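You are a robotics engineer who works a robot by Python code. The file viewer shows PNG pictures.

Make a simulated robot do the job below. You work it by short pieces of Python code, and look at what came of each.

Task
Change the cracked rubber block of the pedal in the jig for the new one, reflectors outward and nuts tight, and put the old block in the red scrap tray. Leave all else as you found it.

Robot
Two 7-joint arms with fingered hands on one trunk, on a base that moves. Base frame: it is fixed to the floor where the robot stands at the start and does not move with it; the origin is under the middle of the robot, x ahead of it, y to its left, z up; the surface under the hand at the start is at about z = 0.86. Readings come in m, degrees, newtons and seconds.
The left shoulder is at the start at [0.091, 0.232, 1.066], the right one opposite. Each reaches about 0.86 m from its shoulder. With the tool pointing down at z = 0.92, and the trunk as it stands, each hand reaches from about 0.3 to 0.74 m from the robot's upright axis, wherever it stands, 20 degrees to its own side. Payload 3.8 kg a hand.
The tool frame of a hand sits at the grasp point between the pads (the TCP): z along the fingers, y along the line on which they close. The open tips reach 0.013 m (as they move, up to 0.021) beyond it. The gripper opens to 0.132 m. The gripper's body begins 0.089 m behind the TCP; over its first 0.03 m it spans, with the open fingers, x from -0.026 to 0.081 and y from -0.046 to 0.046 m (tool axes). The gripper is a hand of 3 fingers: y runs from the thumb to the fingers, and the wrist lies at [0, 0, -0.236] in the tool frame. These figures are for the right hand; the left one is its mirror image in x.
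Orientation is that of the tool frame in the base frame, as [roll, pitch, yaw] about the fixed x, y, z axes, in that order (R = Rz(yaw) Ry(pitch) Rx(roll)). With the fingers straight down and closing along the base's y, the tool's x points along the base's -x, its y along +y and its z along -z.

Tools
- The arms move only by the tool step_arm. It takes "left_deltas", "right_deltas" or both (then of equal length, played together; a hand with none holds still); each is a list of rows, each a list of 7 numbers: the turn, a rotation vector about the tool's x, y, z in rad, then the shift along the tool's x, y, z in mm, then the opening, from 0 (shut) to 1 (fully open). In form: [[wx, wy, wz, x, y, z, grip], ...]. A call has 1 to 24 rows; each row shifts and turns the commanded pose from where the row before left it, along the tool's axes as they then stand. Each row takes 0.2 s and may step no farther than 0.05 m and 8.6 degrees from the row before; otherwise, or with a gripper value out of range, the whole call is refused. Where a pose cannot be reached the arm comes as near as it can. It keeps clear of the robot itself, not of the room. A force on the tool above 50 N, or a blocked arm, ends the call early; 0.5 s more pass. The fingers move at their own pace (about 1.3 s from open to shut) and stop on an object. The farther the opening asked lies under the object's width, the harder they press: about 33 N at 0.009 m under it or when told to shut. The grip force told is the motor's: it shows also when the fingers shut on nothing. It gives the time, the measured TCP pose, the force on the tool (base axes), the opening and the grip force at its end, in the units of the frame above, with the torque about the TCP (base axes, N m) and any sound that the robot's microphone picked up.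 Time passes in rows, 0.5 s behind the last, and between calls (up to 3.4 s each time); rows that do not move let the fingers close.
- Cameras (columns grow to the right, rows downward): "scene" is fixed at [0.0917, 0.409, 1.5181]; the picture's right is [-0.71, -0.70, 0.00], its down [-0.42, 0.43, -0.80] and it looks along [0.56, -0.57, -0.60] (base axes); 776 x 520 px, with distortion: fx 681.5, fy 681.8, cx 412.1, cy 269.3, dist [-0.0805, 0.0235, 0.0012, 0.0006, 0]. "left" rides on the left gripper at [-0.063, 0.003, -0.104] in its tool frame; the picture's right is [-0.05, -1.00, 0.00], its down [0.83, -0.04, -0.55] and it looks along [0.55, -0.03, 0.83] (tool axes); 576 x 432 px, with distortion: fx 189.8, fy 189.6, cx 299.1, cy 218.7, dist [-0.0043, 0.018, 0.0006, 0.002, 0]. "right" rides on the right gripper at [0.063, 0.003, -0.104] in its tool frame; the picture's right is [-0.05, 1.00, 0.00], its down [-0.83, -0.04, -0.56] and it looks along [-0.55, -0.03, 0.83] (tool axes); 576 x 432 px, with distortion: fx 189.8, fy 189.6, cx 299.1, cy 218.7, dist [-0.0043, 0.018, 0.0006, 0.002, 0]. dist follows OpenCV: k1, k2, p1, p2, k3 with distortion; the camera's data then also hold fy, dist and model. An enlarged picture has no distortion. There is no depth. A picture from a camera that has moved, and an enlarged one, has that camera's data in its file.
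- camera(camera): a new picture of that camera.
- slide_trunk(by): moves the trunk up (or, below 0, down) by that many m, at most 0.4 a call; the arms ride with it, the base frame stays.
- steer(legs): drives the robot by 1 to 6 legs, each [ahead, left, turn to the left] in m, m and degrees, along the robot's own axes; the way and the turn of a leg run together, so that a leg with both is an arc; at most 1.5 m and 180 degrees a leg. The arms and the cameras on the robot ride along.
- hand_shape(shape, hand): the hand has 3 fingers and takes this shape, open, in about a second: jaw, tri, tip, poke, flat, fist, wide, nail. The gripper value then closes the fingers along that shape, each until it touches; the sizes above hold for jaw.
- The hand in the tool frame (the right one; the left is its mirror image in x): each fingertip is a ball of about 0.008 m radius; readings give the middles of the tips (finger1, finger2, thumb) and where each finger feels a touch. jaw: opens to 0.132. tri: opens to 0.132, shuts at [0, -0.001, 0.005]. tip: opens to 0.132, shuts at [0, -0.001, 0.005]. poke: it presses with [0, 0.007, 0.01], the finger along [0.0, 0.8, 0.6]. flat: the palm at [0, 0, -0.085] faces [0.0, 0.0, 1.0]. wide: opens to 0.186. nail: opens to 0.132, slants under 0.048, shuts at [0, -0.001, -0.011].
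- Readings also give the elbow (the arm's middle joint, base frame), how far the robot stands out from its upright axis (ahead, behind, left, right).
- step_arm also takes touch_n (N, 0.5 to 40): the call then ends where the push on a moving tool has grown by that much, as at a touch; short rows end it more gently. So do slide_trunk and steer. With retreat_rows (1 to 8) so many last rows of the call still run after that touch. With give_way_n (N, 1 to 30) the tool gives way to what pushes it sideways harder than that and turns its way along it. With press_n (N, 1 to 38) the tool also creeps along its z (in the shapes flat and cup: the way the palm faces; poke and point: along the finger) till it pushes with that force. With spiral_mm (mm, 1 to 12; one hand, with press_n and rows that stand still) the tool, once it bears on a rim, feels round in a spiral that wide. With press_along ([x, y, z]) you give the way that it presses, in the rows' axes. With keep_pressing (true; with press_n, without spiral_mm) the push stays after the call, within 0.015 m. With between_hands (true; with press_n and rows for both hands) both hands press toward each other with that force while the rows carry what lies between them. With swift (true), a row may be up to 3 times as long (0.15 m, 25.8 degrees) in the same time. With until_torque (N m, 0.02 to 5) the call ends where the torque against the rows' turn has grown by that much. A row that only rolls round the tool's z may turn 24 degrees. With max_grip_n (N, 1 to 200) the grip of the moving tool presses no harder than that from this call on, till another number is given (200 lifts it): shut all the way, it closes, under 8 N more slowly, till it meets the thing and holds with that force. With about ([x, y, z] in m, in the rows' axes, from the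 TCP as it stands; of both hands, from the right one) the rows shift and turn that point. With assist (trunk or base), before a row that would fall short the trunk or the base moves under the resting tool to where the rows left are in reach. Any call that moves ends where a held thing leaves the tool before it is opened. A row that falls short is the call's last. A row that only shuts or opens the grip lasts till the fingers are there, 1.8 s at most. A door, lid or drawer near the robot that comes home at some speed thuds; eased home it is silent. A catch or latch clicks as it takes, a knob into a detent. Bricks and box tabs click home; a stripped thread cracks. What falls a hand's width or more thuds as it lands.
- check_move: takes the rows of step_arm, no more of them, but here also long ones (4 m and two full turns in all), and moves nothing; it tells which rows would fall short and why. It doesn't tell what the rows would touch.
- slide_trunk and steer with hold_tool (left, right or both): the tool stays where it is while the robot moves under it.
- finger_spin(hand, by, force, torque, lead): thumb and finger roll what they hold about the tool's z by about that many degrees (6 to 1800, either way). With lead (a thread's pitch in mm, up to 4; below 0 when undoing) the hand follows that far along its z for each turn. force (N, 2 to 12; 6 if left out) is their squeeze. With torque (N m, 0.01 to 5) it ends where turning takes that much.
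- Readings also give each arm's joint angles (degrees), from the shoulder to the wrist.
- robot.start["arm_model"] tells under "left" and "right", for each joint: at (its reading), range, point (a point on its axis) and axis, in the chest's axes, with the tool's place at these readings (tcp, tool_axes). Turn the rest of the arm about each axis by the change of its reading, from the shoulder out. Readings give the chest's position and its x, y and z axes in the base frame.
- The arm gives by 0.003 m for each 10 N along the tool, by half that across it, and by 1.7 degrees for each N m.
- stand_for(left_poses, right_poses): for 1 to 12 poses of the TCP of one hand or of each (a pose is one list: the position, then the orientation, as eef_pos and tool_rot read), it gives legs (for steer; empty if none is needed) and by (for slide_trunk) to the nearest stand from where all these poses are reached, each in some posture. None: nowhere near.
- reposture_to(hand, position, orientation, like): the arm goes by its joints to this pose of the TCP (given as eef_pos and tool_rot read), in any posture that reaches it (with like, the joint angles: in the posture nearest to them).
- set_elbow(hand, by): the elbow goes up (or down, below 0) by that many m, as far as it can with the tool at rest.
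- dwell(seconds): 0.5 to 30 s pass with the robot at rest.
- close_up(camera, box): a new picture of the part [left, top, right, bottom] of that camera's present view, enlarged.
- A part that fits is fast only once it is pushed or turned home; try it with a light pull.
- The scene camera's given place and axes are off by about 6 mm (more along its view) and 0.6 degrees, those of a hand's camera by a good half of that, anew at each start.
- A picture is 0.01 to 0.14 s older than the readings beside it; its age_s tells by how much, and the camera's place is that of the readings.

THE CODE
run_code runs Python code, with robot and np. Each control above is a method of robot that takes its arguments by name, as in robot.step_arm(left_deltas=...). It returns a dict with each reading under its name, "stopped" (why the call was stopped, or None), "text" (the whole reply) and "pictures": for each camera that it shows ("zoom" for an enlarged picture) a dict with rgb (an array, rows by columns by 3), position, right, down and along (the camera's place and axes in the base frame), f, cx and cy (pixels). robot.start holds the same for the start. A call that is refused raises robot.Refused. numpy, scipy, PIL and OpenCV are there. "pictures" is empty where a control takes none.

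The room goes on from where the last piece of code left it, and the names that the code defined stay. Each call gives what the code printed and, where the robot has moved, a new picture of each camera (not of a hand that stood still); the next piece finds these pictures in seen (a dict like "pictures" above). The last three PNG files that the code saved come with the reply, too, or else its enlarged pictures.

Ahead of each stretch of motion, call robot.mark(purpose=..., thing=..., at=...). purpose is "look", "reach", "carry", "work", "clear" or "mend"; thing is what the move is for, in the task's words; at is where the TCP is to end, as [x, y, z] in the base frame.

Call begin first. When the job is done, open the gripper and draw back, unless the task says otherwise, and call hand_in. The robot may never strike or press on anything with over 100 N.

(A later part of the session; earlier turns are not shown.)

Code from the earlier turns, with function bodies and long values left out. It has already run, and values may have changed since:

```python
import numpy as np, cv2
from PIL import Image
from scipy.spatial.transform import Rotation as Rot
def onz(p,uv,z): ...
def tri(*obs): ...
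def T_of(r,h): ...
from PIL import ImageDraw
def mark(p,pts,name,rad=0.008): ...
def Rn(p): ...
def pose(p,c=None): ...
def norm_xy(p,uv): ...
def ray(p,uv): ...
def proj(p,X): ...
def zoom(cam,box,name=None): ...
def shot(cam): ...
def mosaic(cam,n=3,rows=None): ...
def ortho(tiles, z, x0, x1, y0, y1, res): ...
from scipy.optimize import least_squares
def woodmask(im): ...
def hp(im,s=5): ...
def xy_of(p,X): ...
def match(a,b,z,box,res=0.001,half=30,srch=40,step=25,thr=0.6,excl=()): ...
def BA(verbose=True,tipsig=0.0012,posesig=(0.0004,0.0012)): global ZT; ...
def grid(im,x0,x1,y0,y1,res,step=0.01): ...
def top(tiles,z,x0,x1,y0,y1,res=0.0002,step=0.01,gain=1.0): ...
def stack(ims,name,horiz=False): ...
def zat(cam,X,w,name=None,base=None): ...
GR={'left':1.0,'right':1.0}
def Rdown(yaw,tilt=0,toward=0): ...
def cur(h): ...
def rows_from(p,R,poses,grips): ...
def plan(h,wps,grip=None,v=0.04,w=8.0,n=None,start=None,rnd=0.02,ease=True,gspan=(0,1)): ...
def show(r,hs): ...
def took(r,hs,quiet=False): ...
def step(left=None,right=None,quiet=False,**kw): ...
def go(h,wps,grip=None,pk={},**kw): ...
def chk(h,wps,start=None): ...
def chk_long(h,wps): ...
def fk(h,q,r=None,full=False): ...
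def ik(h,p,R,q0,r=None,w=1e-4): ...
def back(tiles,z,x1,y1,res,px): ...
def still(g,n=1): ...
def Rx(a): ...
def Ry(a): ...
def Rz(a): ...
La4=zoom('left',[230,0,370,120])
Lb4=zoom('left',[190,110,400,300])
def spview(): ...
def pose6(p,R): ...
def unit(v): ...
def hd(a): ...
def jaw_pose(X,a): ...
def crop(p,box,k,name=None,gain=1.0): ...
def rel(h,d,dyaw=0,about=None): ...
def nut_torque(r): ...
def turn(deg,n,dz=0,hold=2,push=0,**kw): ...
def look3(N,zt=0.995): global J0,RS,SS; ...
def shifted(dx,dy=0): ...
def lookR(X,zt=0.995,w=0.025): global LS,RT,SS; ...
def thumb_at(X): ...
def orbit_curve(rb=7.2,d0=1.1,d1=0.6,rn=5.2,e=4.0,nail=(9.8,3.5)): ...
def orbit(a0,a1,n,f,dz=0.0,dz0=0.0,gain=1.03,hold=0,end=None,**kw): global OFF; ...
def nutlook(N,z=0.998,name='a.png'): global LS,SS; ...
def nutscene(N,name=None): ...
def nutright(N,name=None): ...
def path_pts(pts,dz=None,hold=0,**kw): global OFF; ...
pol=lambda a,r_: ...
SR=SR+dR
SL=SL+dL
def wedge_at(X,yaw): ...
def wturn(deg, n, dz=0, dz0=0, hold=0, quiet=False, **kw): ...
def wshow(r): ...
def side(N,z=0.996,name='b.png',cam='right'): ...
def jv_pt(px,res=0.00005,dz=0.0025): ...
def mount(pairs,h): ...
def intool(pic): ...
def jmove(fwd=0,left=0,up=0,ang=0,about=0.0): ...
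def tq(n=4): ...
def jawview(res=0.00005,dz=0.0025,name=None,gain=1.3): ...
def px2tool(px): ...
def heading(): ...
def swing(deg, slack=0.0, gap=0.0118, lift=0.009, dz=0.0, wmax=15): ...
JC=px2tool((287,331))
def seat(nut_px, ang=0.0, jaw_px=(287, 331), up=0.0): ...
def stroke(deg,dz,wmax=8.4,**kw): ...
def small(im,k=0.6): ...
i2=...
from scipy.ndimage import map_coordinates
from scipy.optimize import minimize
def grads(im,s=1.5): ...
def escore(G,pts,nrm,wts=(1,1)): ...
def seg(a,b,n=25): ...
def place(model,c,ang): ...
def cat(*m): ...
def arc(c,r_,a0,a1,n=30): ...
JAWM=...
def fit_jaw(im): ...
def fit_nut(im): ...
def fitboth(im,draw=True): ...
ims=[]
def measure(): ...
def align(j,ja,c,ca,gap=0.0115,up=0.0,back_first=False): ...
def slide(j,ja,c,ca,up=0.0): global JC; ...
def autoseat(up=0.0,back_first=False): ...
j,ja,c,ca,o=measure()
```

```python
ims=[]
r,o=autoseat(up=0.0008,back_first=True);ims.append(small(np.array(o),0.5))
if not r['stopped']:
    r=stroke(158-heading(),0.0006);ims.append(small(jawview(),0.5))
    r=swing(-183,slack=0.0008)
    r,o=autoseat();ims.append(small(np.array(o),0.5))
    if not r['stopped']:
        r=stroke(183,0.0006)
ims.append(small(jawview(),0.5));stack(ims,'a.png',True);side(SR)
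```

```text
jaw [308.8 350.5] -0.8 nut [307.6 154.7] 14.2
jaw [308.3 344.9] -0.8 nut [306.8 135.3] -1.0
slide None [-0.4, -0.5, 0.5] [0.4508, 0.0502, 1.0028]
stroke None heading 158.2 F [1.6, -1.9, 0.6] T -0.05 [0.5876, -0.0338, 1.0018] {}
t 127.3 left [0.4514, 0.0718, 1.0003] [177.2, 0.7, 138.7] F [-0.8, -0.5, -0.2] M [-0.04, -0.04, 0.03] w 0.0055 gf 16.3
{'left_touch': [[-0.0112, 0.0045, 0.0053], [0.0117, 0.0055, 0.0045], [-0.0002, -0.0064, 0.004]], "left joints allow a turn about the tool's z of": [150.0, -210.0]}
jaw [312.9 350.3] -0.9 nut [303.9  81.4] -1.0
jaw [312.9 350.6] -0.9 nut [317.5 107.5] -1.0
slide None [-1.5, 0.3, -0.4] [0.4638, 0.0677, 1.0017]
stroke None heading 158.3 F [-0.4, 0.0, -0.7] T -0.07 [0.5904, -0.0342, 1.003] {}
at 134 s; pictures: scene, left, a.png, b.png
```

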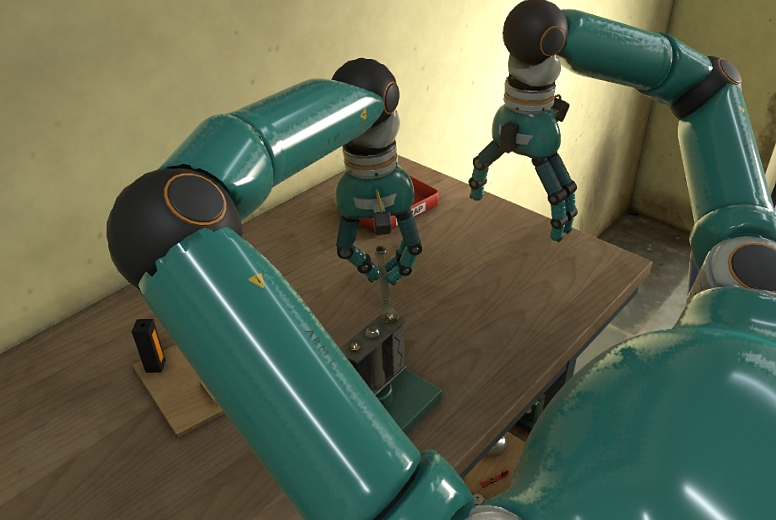

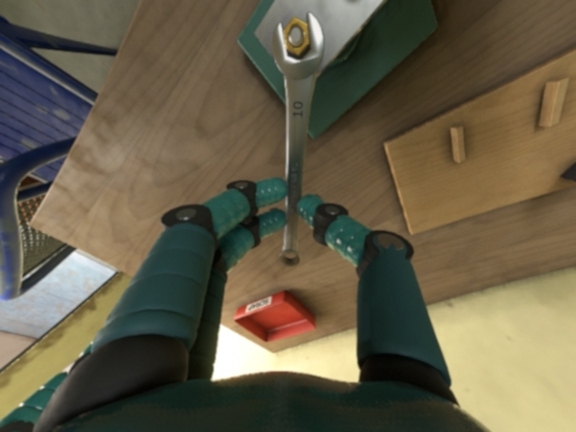

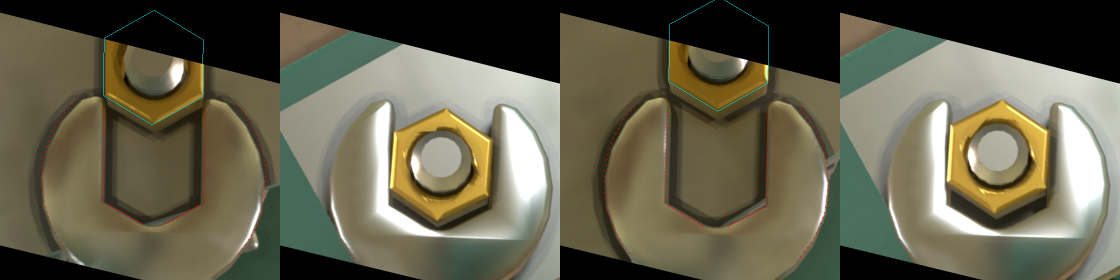

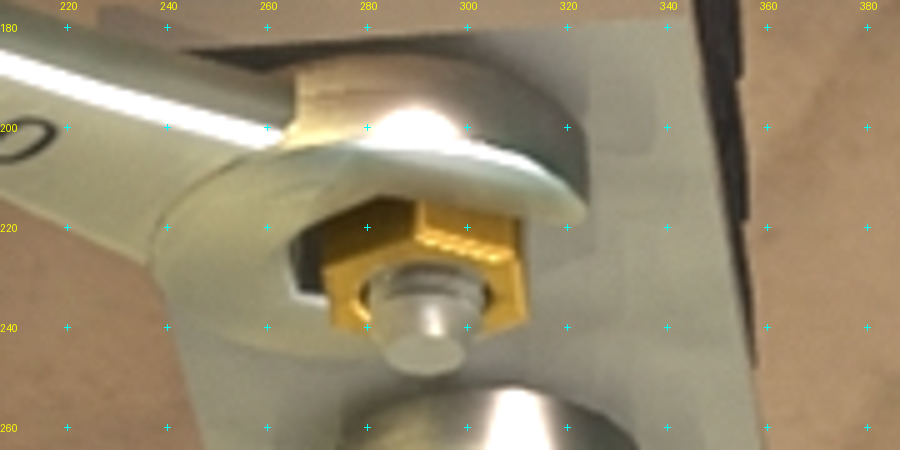

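```python
p,R=cur('left');a=heading();X=p+R@JC;print(X,SR)
aL=-73.3
pre=jaw_pose(np.r_[SL+(X[:2]+0.0012*hd(a)[:2]-SR)*0.5,0.9965]-0.014*hd(aL),aL)
w0=(p-0.014*hd(a)+[0,0,0.002],R)
wps=[(p-0.018*hd(a)+[0,0,0.025],Rz(-12)@R),([0.56,0.03,1.04],Rz(-100)@R),([0.52,0.14,1.035],Rz(-195)@R),(pre[0]+[0,0.004,0.01],pre[1]),pre]
rows=plan('left',[w0],n=2,ease=False)+plan('left',wps,start=w0,v=0.02,w=15,rnd=0.015);print(len(rows))
print(robot.check_move(left_deltas=rows)['text'])
robot.mark(purpose='carry',thing='spanner to the left nut',at=[float(v) for v in pre[0]])
r=step(left=rows,swift=True)
j,ja,c,ca,o=measure();o.save('a.png');side(SL)
```

```text
[0.5266 0.0144 0.9958] [0.5253 0.0138]
20
every row is in reach
left fingertips at the last pose, as now bent (base frame): [[0.522, 0.159, 0.999], [0.523, 0.183, 0.998], [0.5, 0.171, 0.999]]
t 138.6 left [0.5119, 0.1713, 1.0024] [176.6, 0.1, 90.0] F [0.9, 0.4, -0.1] M [-0.01, -0.03, 0.0] w 0.0021 gf 16.2
{'left_touch': [None, [0.0096, 0.0069, 0.005], [0.0022, -0.003, 0.0042]], "left joints allow a turn about the tool's z of": [80.0, -280.0]}
jaw [265.4 390. ] 0.8 nut [321.9  70.3] -1.1
at 139 s; pictures: scene, left, a.png, b.png
```

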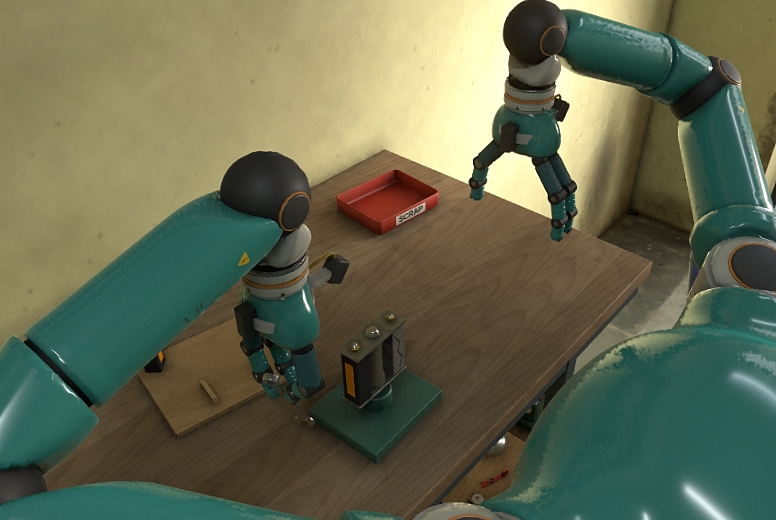

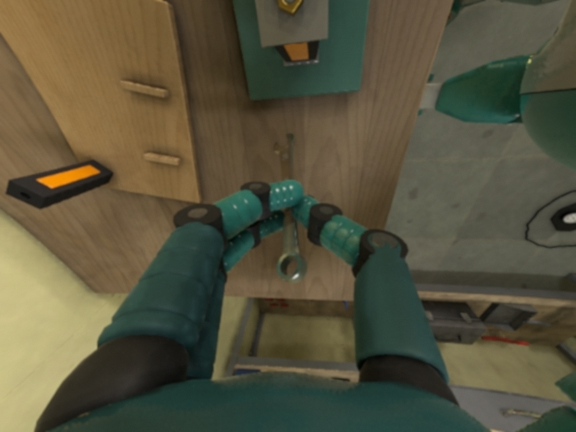

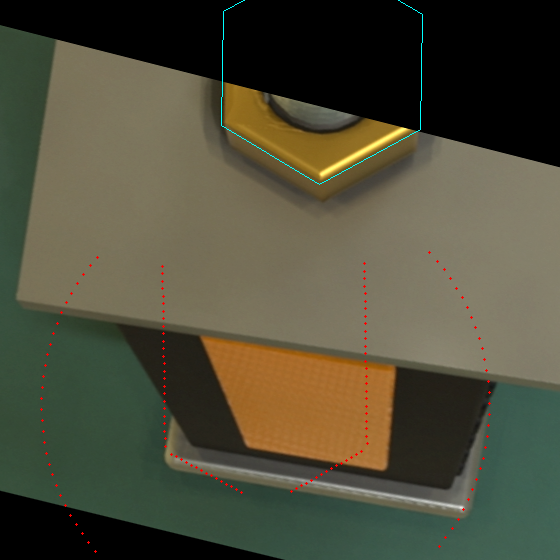

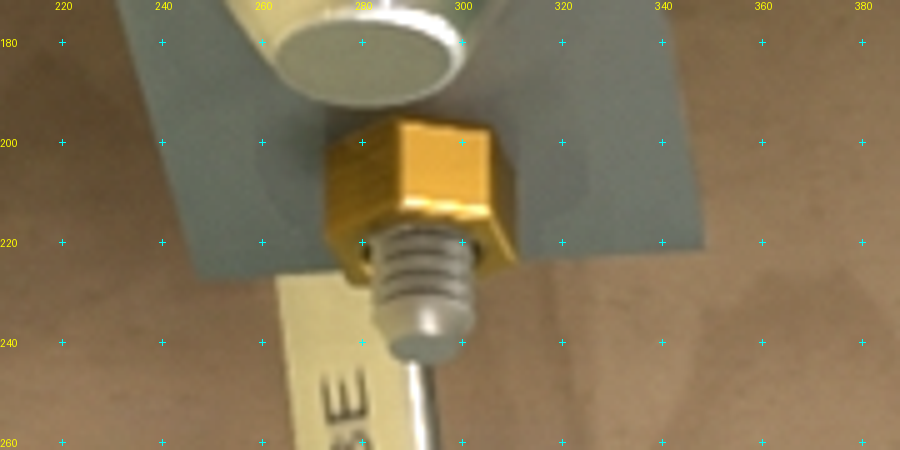

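```python
rH=r;print(r['left_fingertips'])
SH=zoom('scene',[220,330,370,450],'a.png');LH=zoom('left',[215,120,375,290],'b.png');RH=zoom('right',[250,270,346,360],'c.png')
```

```text
[[-0.0119, 0.0007, 0.0013], [0.0123, 0.0112, 0.0061], [0.0006, -0.0084, 0.0028]]
at 139 s; pictures: a.png, b.png, c.png
```

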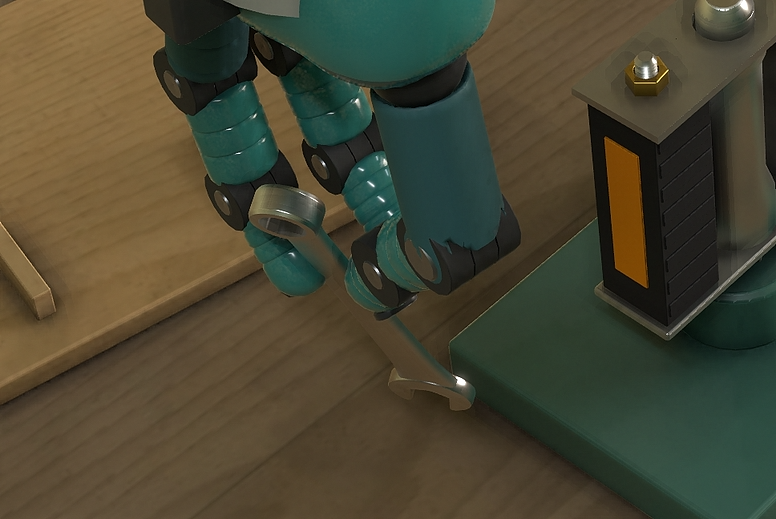

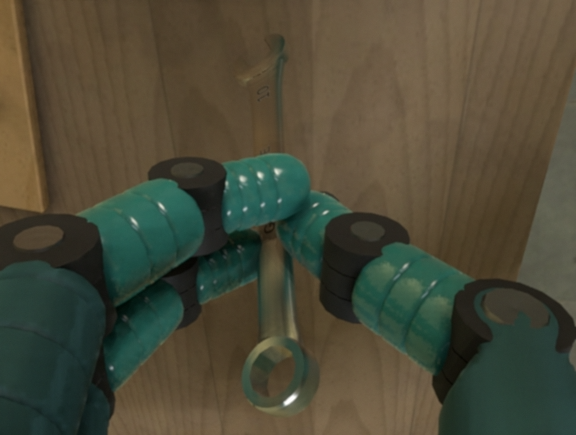

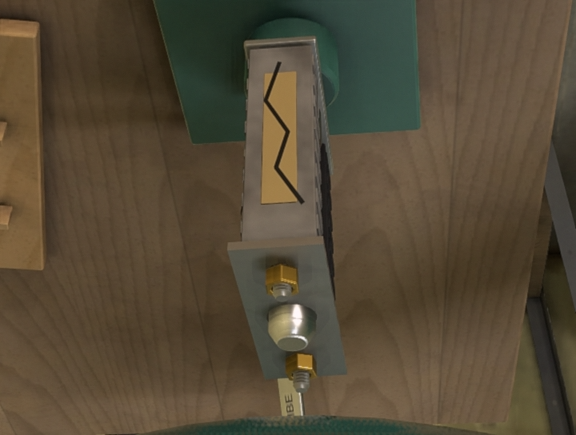

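```python
SH2=zoom('scene',[240,355,370,442]);LH2=zoom('left',[240,122,336,194]);LH3=zoom('left',[243,215,339,287])
a=crop(SH2,(130,40,520,370),2,None,1.8);b=crop(LH2,(180,30,380,260),3,None,2.0);c=crop(LH3,(180,180,400,420),3,None,1.8)
a.save('a.png');stack([b,c],'b.png',True)
```

```text
at 139 s; pictures: a.png, b.png
```

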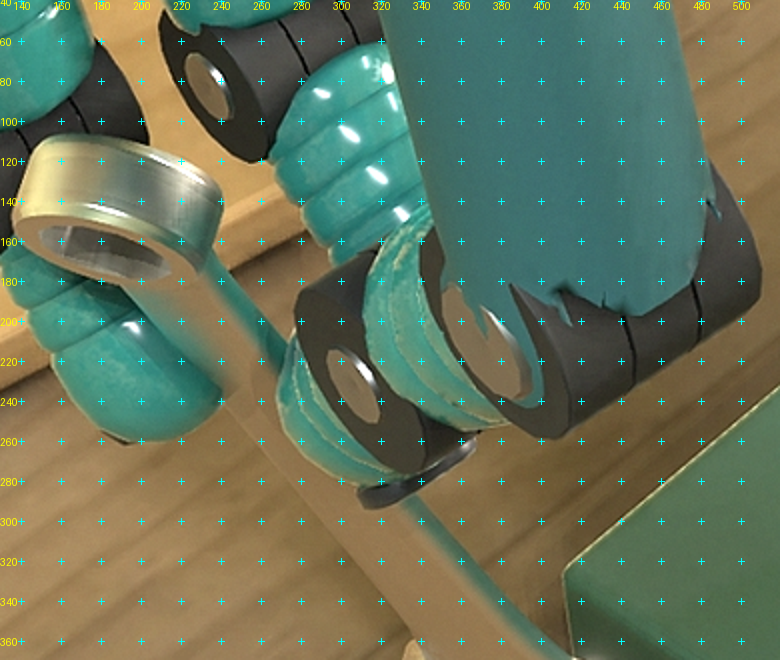

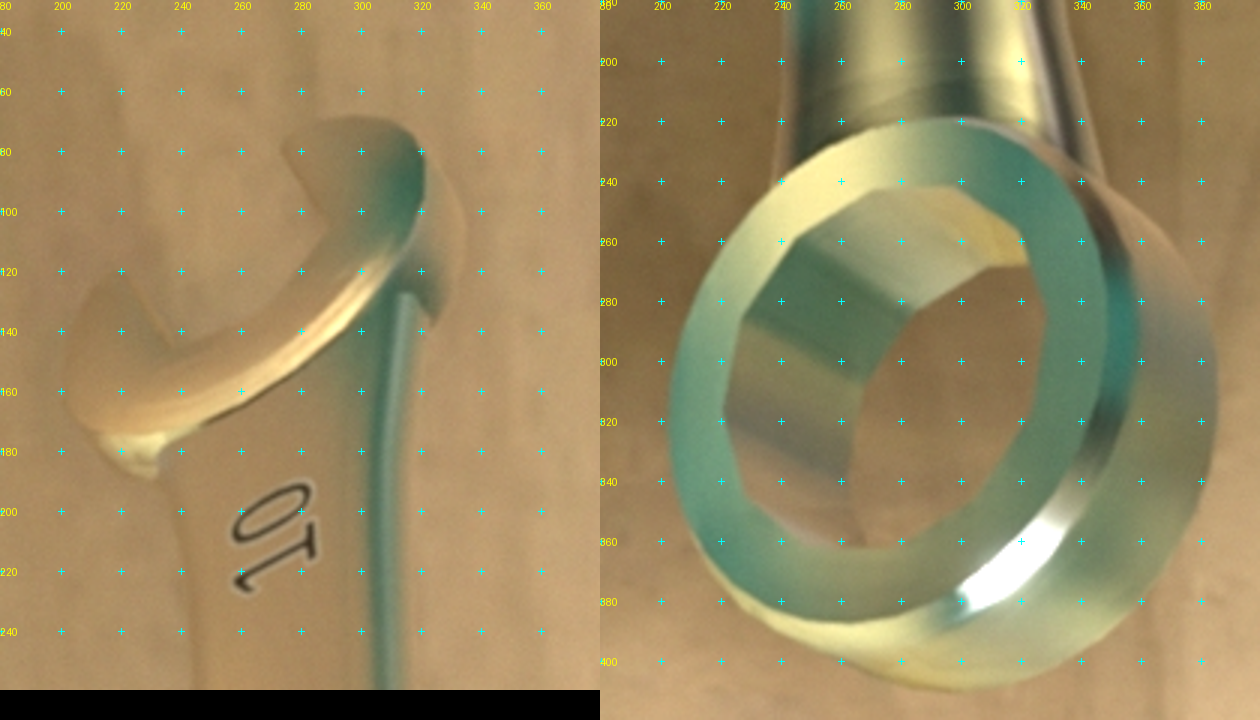

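```python
obs=[(LH3,(274,302),(-0.1232,0,0.0035),1),(SH2,(183,164),(-0.1232,0,-0.0035),1),(LH2,(271,209),(-0.0241,-0.0007,0.002),1),(LH2,(218,120),(0.0055,0.007,0.0025),1),(LH2,(275,78),(0.0085,-0.00355,0.0025),1),(SH,(428,388),(-0.002,0,-0.0025),0.3)]
p,R=cur('left')
def f(x):
    Q=Rot.from_rotvec(x[3:]).as_matrix();out=[]
    for pic,uv,m,w in obs:
        o,d=ray(pic,uv);X=x[:3]+Q@np.array(m)-o;out.append(w*(X-d*(d@X)))
    return np.concatenate(out)
best=None
for roll in (-40,0,40):
    Q0=Rz(-90)@Ry(60)@Rx(roll);s=least_squares(f,np.r_[p+[0,-0.035,-0.08],Rot.from_matrix(Q0).as_rotvec()],x_scale=[.01]*3+[.1]*3)
    if best is None or s.cost<best.cost: best=s
SPp,SPR=best.x[:3],Rot.from_rotvec(best.x[3:]).as_matrix();print(np.abs(best.fun).max(),SPp,Rot.from_matrix(SPR).as_euler('ZYX',degrees=True))
sp_t=R.T@(SPp-p);sp_R=R.T@SPR;print(sp_t,sp_R)
for t in r['left_fingertips']: print('tip in spanner frame',sp_R.T@(np.array(t)-sp_t))
# hand pose for the spanner lying as at the start
for roll in (0,-15,15):
    Q=Rz(-96)@Rx(roll);Rh=Q@sp_R.T;ph=np.array([0.6745,0.086,0.8815])-Rh@sp_t
    print(roll,ph,'tool z',Rh[:,2],'tool y',Rh[:,1],[ph+Rh@np.array(t) for t in r['left_fingertips']],ik('left',ph,Rh,r['left_joint angles']))
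```

```text
0.0007797670479410213 [0.5275 0.1487 0.9182] [-65.5695  68.6487  -6.2427]
[-0.0225  0.0106  0.085 ] [[-0.3299  0.5034 -0.7986]
 [ 0.095   0.8594  0.5025]
 [ 0.9392  0.0898 -0.3313]]
tip in spanner frame [-0.0831 -0.0107  0.0143]
tip in spanner frame [-0.0856  0.0109 -0.0013]
tip in spanner frame [-0.0867 -0.0121 -0.0007]
0 [0.6783 0.1744 0.8864] tool z [-0.0088 -0.9435 -0.3313] tool y [ 0.8447 -0.1844  0.5025] [array([0.6726, 0.1697, 0.8958]), array([0.6943, 0.17  , 0.8802]), array([0.6715, 0.1735, 0.8808])] (array([  63.,   26.,   26.,   92.,  -90.,  111., -172.]), 0.0287, array([0.425, 0.335, 0.811]))
-15 [0.6798 0.1742 0.8876] tool z [-0.0972 -0.9342 -0.3433] tool y [ 0.9449 -0.1949  0.2629] [array([0.6766, 0.1693, 0.8981]), array([0.6936, 0.17  , 0.8774]), array([0.6718, 0.1734, 0.8839])] (array([  63.,   45.,    2.,   79.,  -69.,   97., -172.]), 0.0, array([0.424, 0.414, 0.863]))
15 [0.6773 0.1745 0.8848] tool z [ 0.0734 -0.9521 -0.2968] tool y [ 0.6863 -0.1677  0.7078] [array([0.6692, 0.1701, 0.8926]), array([0.6943, 0.17  , 0.883 ]), array([0.6721, 0.1734, 0.8777])] (array([  59.,   27.,   25.,  104.,  -90.,  105., -172.]), 0.074, array([0.406, 0.345, 0.799]))
at 139 s; pictures: none, as the robot has not moved
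```

```python
p,R=cur('left')
yax=SPR[:,1];rot=-6-np.degrees(np.arctan2(yax[1],yax[0]));print(rot,yax)
Rh=Rz(rot)@R;ya=Rz(rot)@yax;Rh=Rot.from_rotvec(np.cross(ya,[ya[0],ya[1],0]/np.linalg.norm(ya[:2]))).as_matrix()@Rh
tip_t=sp_t+sp_R@np.array([0.0085,-0.0045,-0.002]);hinge_t=sp_t+sp_R@np.array([-0.086,0,0])
TIP=np.array([0.6690,0.0670,0.8690])
p1=TIP+[0,0,0.006]-Rh@tip_t
print(p1,Rot.from_matrix(Rh).as_euler('xyz',degrees=True),p+R@tip_t)
wps=[([0.59,0.16,1.002],Rz(rot*0.5)@R),(p1+[-0.005,0.004,0.03],Rh),(p1,Rh)]
rows=plan('left',wps,v=0.014,w=4,rnd=0.03);print(len(rows))
pe=np.array([0.682,0.16,0.8865])-Rh@hinge_t*[1,1,0]
print(robot.check_move(left_deltas=rows+rows_from(p1,Rh,[(pe,Rh)],[0]))['text'])
```

```text
-36.24782710850771 [ 0.8632  0.5033 -0.0396]
[0.6711 0.0956 0.9677] [174.6402  -1.0425  53.7683] [0.524  0.1452 0.9097]
17
every row is in reach
left fingertips at the last pose, as now bent (base frame): [[0.67, 0.147, 0.886], [0.692, 0.16, 0.882], [0.67, 0.162, 0.883]]
at 139 s; pictures: scene
```

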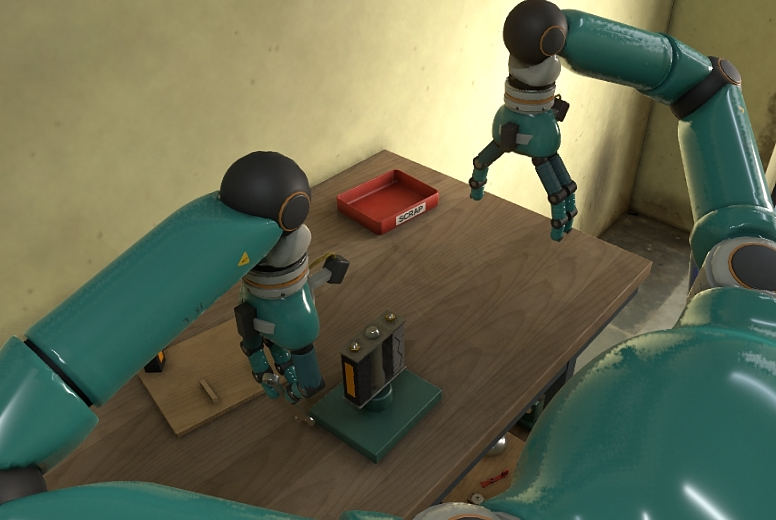

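```python
robot.mark(purpose='mend',thing='lay the slipped spanner back on its rests',at=[0.68,0.16,0.887])
r=step(left=rows);print(r['left_fingertips'])
lv=shot('left');p,R=cur('left')
LH=zat('left',p+R@(sp_t*0.6),150,'a.png',lv);RH=zat('right',[0.67,0.08,0.91],110,'b.png')
```

```text
t 142.4 left [0.6714, 0.0962, 0.9688] [174.8, -1.0, 54.0] F [-0.4, 0.4, -0.8] M [-0.04, -0.01, -0.01] w 0.0025 gf 15.9
{'left_touch': [None, [0.0096, 0.006, 0.004], [0.0025, -0.0036, 0.0036]], "left joints allow a turn about the tool's z of": [20.0, -330.0]}
[[-0.0123, -0.0005, 0.0009], [0.0118, 0.0101, 0.0051], [0.0001, -0.009, 0.0029]]
at 142 s; pictures: scene, left, a.png, b.png
```

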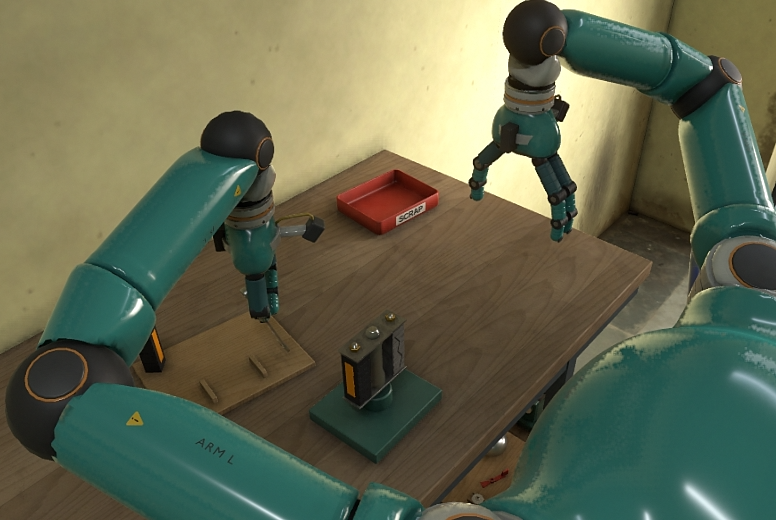

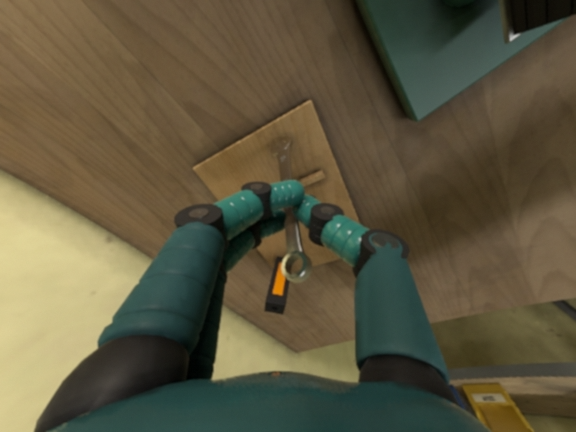

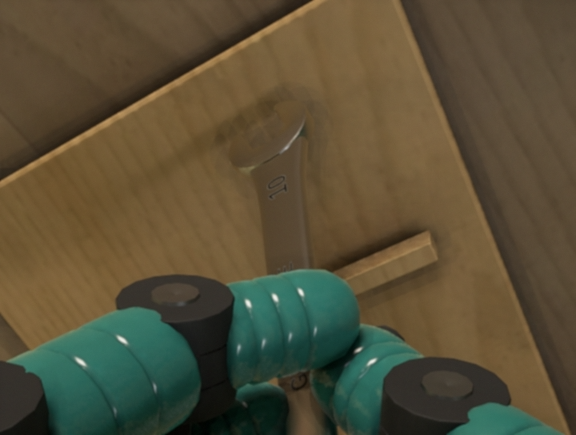

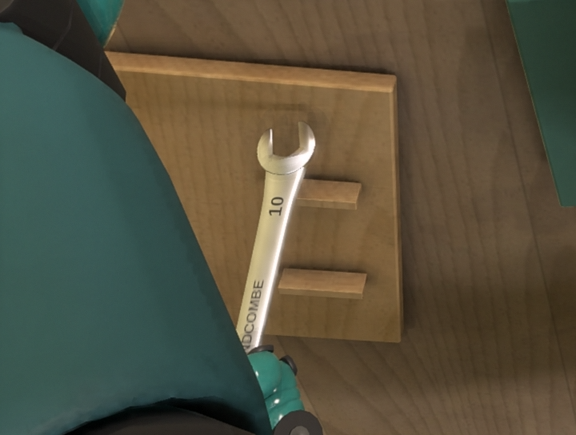

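```python
ten,e=tri((LH,(277,187)),(RH,(276,206)));p,R=cur('left');H=p+R@hinge_t;u=unit(ten-H);print(ten,e,H,np.linalg.norm(ten-H),u)
tip=H+u*0.0945;print('tip',tip)
```

```text
[0.6745 0.0747 0.9077] [0.0003, 0.0003] [0.6772 0.0994 0.9649] 0.06226041524231783 [-0.042  -0.3954 -0.9176]
tip [0.6732 0.062  0.8782]
at 142 s; pictures: none, as the robot has not moved
```

```python
T0=np.array([0.6728,0.070,0.8692]);poses=[]
th0=66.6
for z_,y_ in ((0.004,-0.003),(0.0,0)):
    Hh=T0+[0,y_,z_]+0.0945*(np.cos(np.radians(th0))*hd(84)+[0,0,np.sin(np.radians(th0))]);poses.append((Hh-R@hinge_t,R))
for th in np.linspace(th0,22,10)[1:]:
    Hh=T0+0.0945*(np.cos(np.radians(th))*hd(84)+[0,0,np.sin(np.radians(th))]);poses.append((Hh-R@hinge_t,R))
r=step(left=rows_from(p,R,poses,[0.0]*len(poses)));print(r['left_fingertips'])
LH=zoom('left',[190,30,400,300],'a.png');SH=zoom('scene',[170,300,330,420],'b.png');RH=zat('right',[0.67,0.12,0.89],110,'c.png')
```

```text
t 145.0 left [0.6761, 0.1535, 0.9084] [174.8, -1.0, 54.0] F [0.1, 0.6, 0.6] M [-0.02, 0.03, -0.01] w 0.0025 gf 16.0
{'left_touch': [[-0.0069, -0.0008, 0.0058], [0.0091, 0.0052, 0.0039], [0.0019, -0.0041, 0.0046]], "left joints allow a turn about the tool's z of": [10.0, -330.0]}
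[[-0.0123, -0.0005, 0.0009], [0.0123, 0.0089, 0.0048], [-0.0001, -0.0086, 0.0047]]
at 145 s; pictures: scene, left, a.png, b.png, c.png
```

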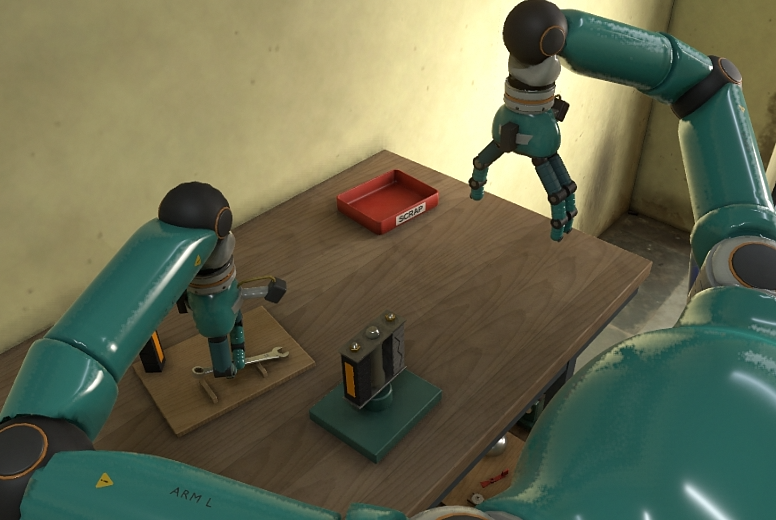

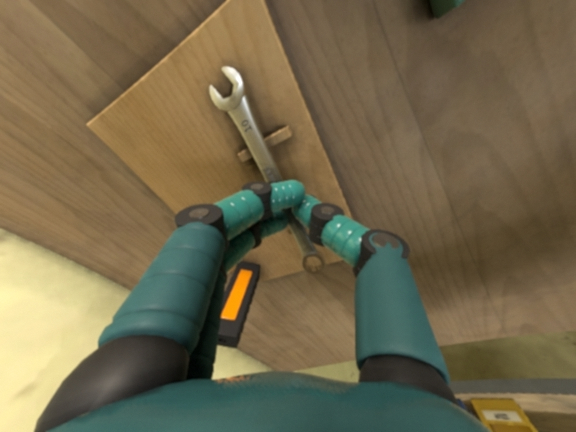

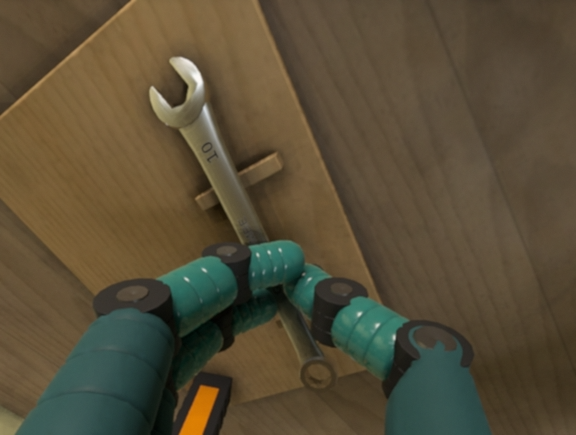

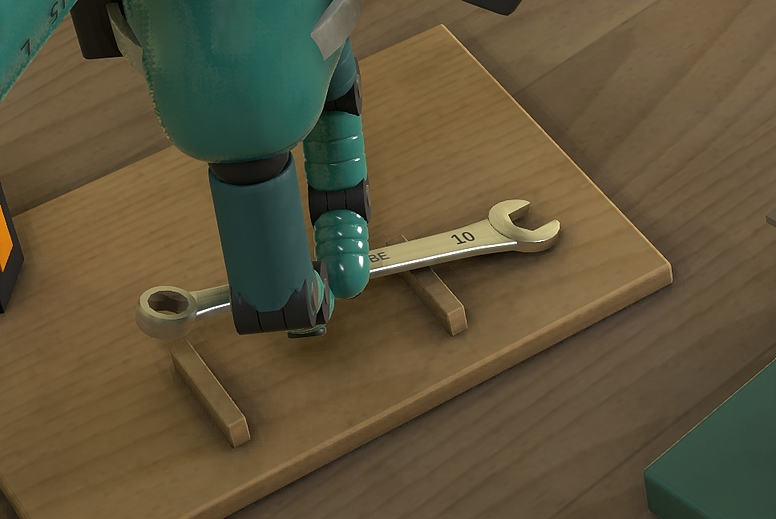

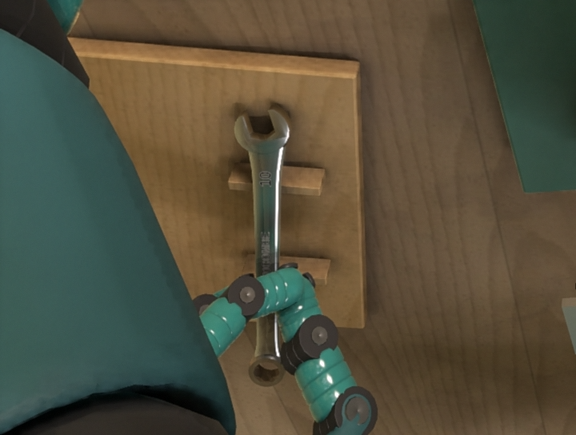

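```python
p,R=cur('left');H=p+R@hinge_t
ten=tri((SH,(462,238)),(LH,(209,152)),(RH,(265,179)));ring=tri((SH,(167,302)),(LH,(318,374)),(RH,(266,375)));print(ten,ring,H)
u=unit(ring[0]-ten[0]-[0,0,0.0015]);ang=np.degrees(np.arcsin(u[2]));print(ang,np.degrees(np.arctan2(u[1],u[0])))
ax=unit(np.cross(u,[0,0,1]));mid=ten[0]+u*0.062-[0,0,0.002]
Hend=np.array([0.6825,0.1635,0.8838]);poses=[]
for t in (0.2,0.4,0.6,0.8,1.0):
    Q=Rot.from_rotvec(-ax*np.radians((ang-2)*t)).as_matrix();Hh=mid+(Hend-mid)*t
    poses.append((Hh+Q@(p-mid),Q@R))
rows=rows_from(p,R,poses,[0.0]*5);print(mid,poses[-1][0],poses[-1][1][:,2]);print(robot.check_move(left_deltas=rows)['text'])
```

```text
(array([0.677 , 0.0995, 0.8848]), [0.0005, 0.0008, 0.0005]) (array([0.6828, 0.1916, 0.9196]), [0.0004, 0.001, 0.0008]) [0.6819 0.1567 0.9045]
19.84585077098199 86.39333791032296
[0.6806 0.1577 0.9039] [0.6781 0.1609 0.8895] [ 0.0644 -0.3421 -0.9374]
every row is in reach
left fingertips at the last pose, as now bent (base frame): [[0.671, 0.152, 0.891], [0.693, 0.164, 0.884], [0.671, 0.165, 0.883]]
at 145 s; pictures: scene
```

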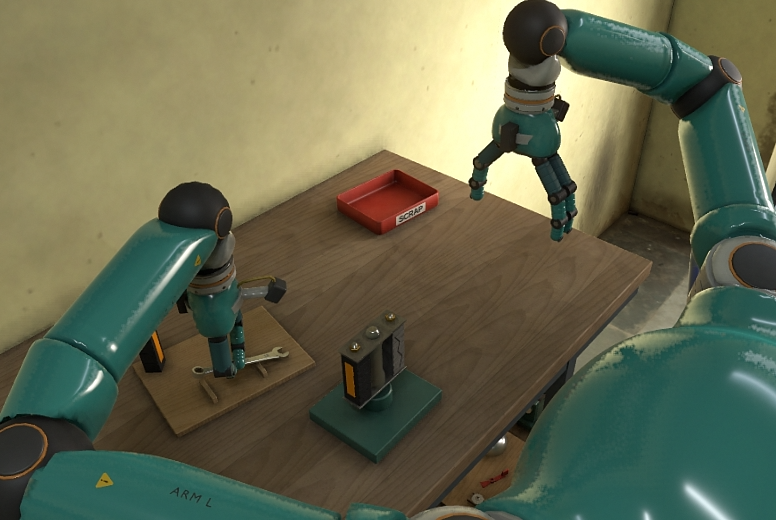

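```python
pe,Re=poses[-1]
rows2=rows+still(0.0,1)+rows_from(pe,Re,[(pe+[0,0,0.003],Re),(pe+[0,0,0.009],Re),(pe+[0,0,0.017],Re)],[0.09,0.12,0.14])
r=step(left=rows2)
LH=zoom('left',[190,30,400,300],'a.png');SH=zoom('scene',[170,300,330,420],'b.png')
```

```text
t 147.3 left [0.6793, 0.1612, 0.9061] [165.3, 14.1, 52.9] F [-0.8, 0.0, 0.1] M [-0.04, 0.02, 0.04] w 0.02 gf 0.0
{"left joints allow a turn about the tool's z of": [10.0, -340.0]}
at 147 s; pictures: scene, left, a.png, b.png
```

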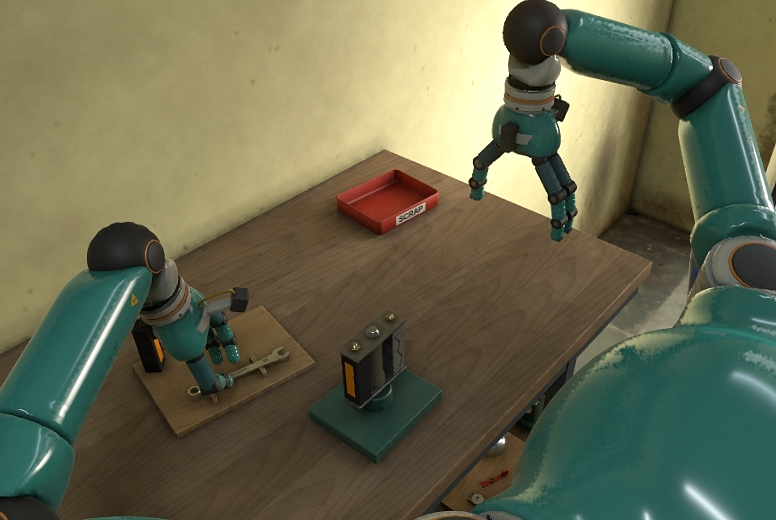

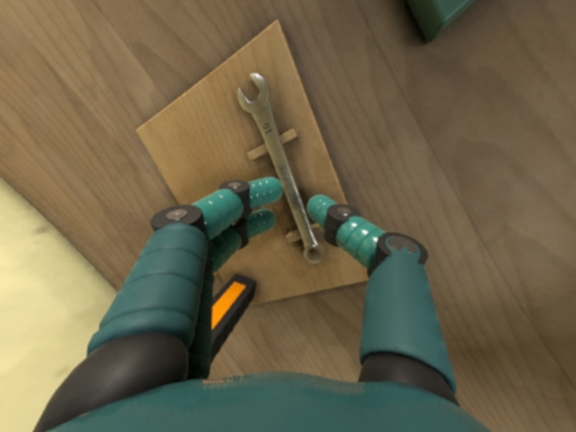

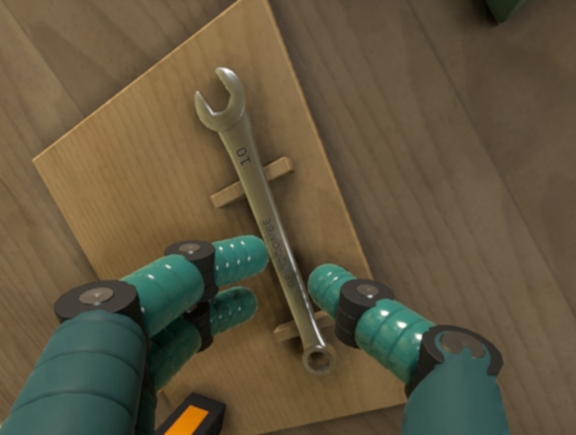

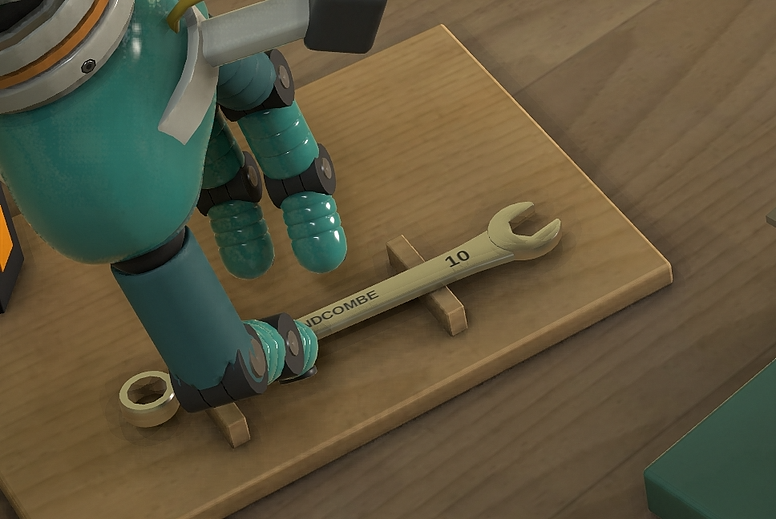

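```python
La6=zoom('left',[215,55,335,165]);Lb6=zoom('left',[240,150,370,275])
def tooltop(tiles,z,x0=-0.10,x1=0.07,y0=-0.02,y1=0.02,res=0.00015):
    xs=np.arange(x1,x0,-res);ys=np.arange(y1,y0,-res);X=np.stack(np.broadcast_arrays(xs[None,:],ys[:,None],z+0.056*ys[:,None]),-1);out=np.zeros(X.shape[:2]+(3,),np.uint8);best=np.zeros(X.shape[:2])
    for p in tiles:
        uv=proj(intool(p),X).astype(np.float32);h,w=p['rgb'].shape[:2];m=np.minimum(np.minimum(uv[...,0],w-1-uv[...,0]),np.minimum(uv[...,1],h-1-uv[...,1]))
        im=cv2.remap(p['rgb'],uv[...,0],uv[...,1],cv2.INTER_LINEAR);k=m>best;out[k]=im[k];best[k]=m[k]
    return Image.fromarray(np.clip(out*1.3,0,255).astype(np.uint8))
REF=tooltop([La4,Lb4],0.003)
stack([top([La6,Lb6],0.8833,0.65,0.71,0.05,0.25),top([SH],0.8833,0.65,0.71,0.05,0.25),REF],'a.png')
```

```text
at 147 s; pictures: a.png
```

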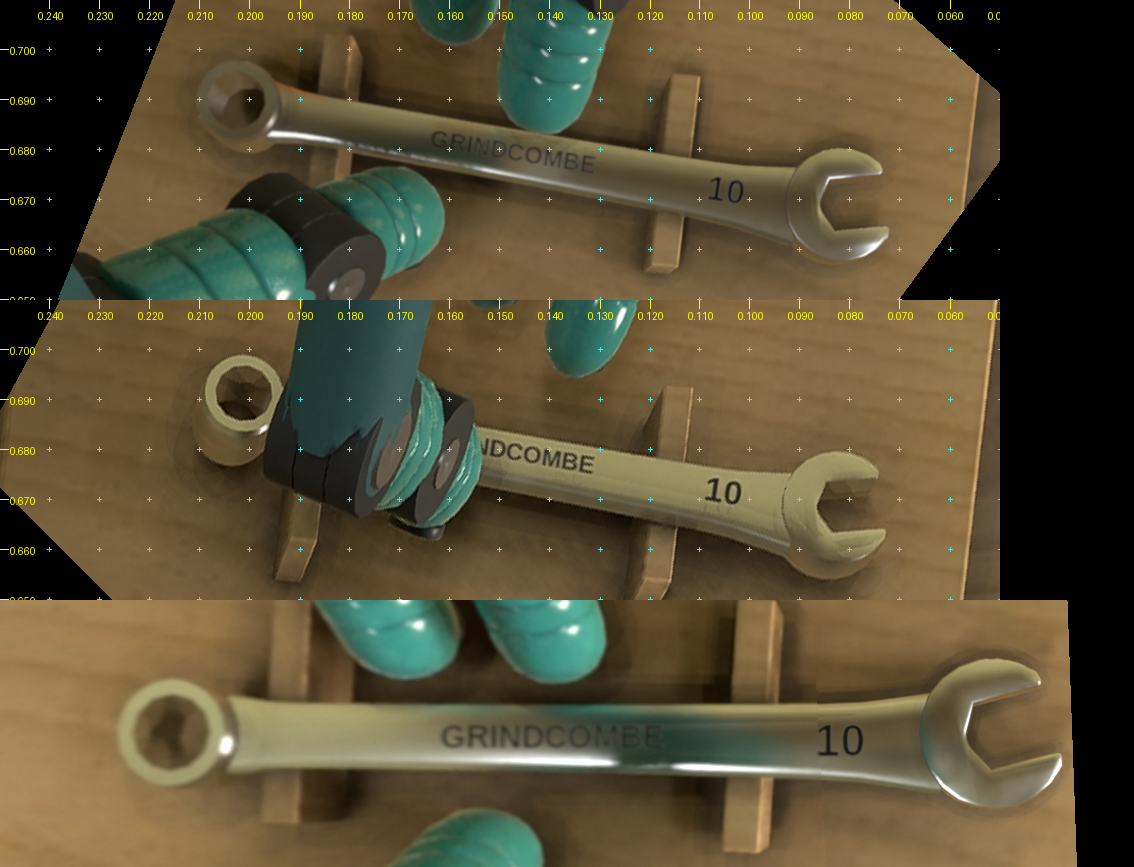

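```python
Rg=Rdown(80.3)@Rx(-3);Gp=np.array([0.6785,0.146,0.8860])
robot.mark(purpose='reach',thing='spanner',at=[float(v) for v in Gp])
r=go('left',[(Gp+[0,0,0.014],Rg),(Gp,Rg)],grip=0.16,pk=dict(v=0.006,w=6.5,rnd=0.004));print(r['left_fingertips'])
def sptool():
    a=zoom('left',[230,15,370,135]);b=zoom('left',[190,120,400,300]);return tooltop([a,b],0.003)
cu=sptool();stack([REF,cu],'a.png')
```

```text
t 149.5 left [0.6772, 0.1462, 0.8853] [176.6, -0.1, 80.2] F [0.0, -0.5, -0.1] M [0.0, 0.01, 0.02] w 0.0223 gf 0.0
{"left joints allow a turn about the tool's z of": [40.0, -300.0]}
[[-0.012, 0.0177, 0.0041], [0.0114, 0.0176, 0.0048], [0.0001, -0.0201, 0.0044]]
at 150 s; pictures: scene, left, a.png
```

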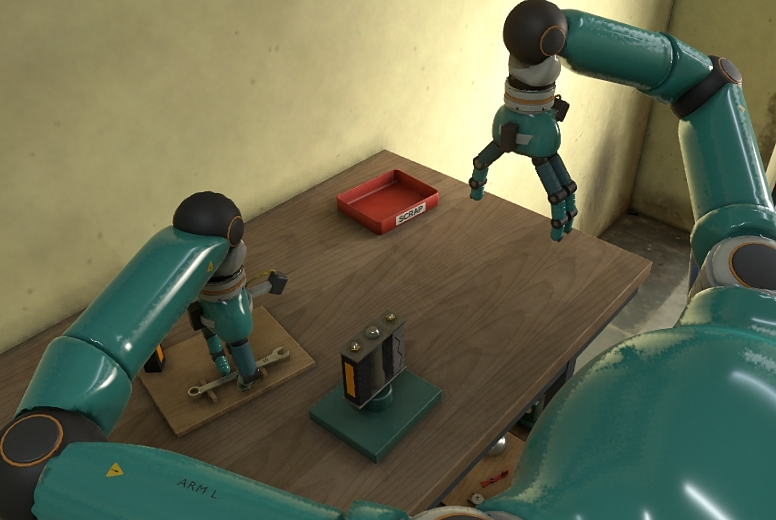

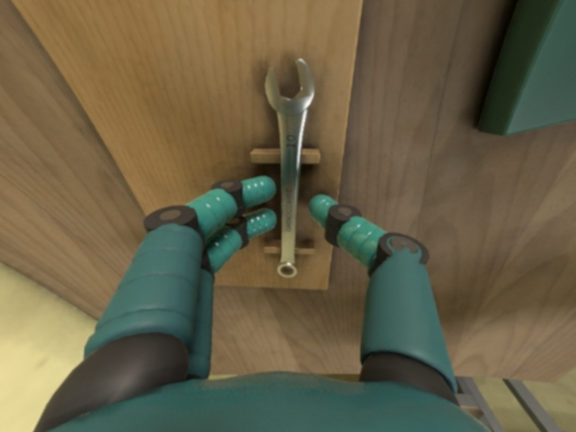

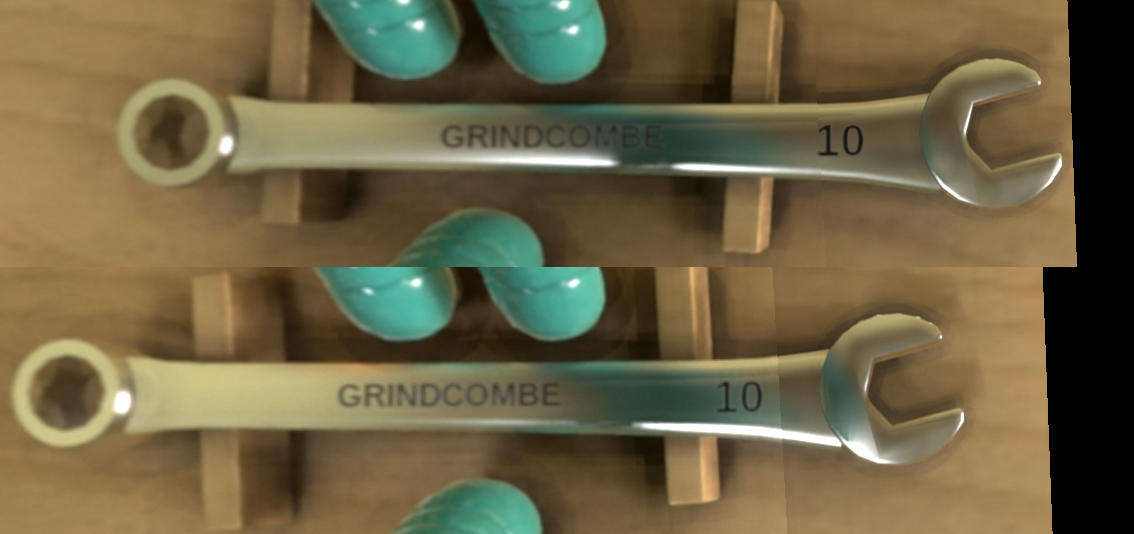

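```python
r=step(left=[[0,0,0,0,1.5,0,0.16]]+still(0.16,1)+still(0.0,2),max_grip_n=5);print(r['left_fingertips']);c1=sptool()
r=step(left=still(0.0,1),max_grip_n=10,quiet=True)
r=step(left=still(0.0,1),max_grip_n=15);print(r['left_fingertips']);c2=sptool()
stack([c1,c2],'a.png')
```

```text
t 151.3 left [0.679, 0.1455, 0.8848] [176.6, 0.0, 80.2] F [0.5, 0.1, 0.1] M [0.03, 0.02, 0.01] w 0.0077 gf 5.4
{'left_mean force': [0.09, -0.25, 0.41], 'left_touch': [[-0.0114, 0.0059, 0.0047], [0.0129, 0.0062, 0.005], [-0.0003, -0.0049, 0.0044]], 'right_mean force': [-0.16, 0.13, -0.02], "left joints allow a turn about the tool's z of": [40.0, -300.0]}
[[-0.0117, 0.0118, 0.0052], [0.0115, 0.0118, 0.0051], [0.0009, -0.0123, 0.0044]]
t 152.4 left [0.679, 0.1453, 0.8849] [176.6, 0.0, 80.2] F [-0.4, 0.4, -0.3] M [0.01, 0.01, -0.01] w 0.0077 gf 15.1
{'left_mean force': [0.07, 0.08, -0.37], 'left_touch': [[-0.0106, 0.0056, 0.0048], [0.0114, 0.0055, 0.0033], [-0.0003, -0.0049, 0.0038]], 'right_mean force': [-0.24, -0.05, -0.34], "left joints allow a turn about the tool's z of": [40.0, -300.0]}
[[-0.0125, 0.0105, 0.0045], [0.0116, 0.011, 0.0049], [0.0, -0.0118, 0.0043]]
at 152 s; pictures: scene, left, a.png
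```

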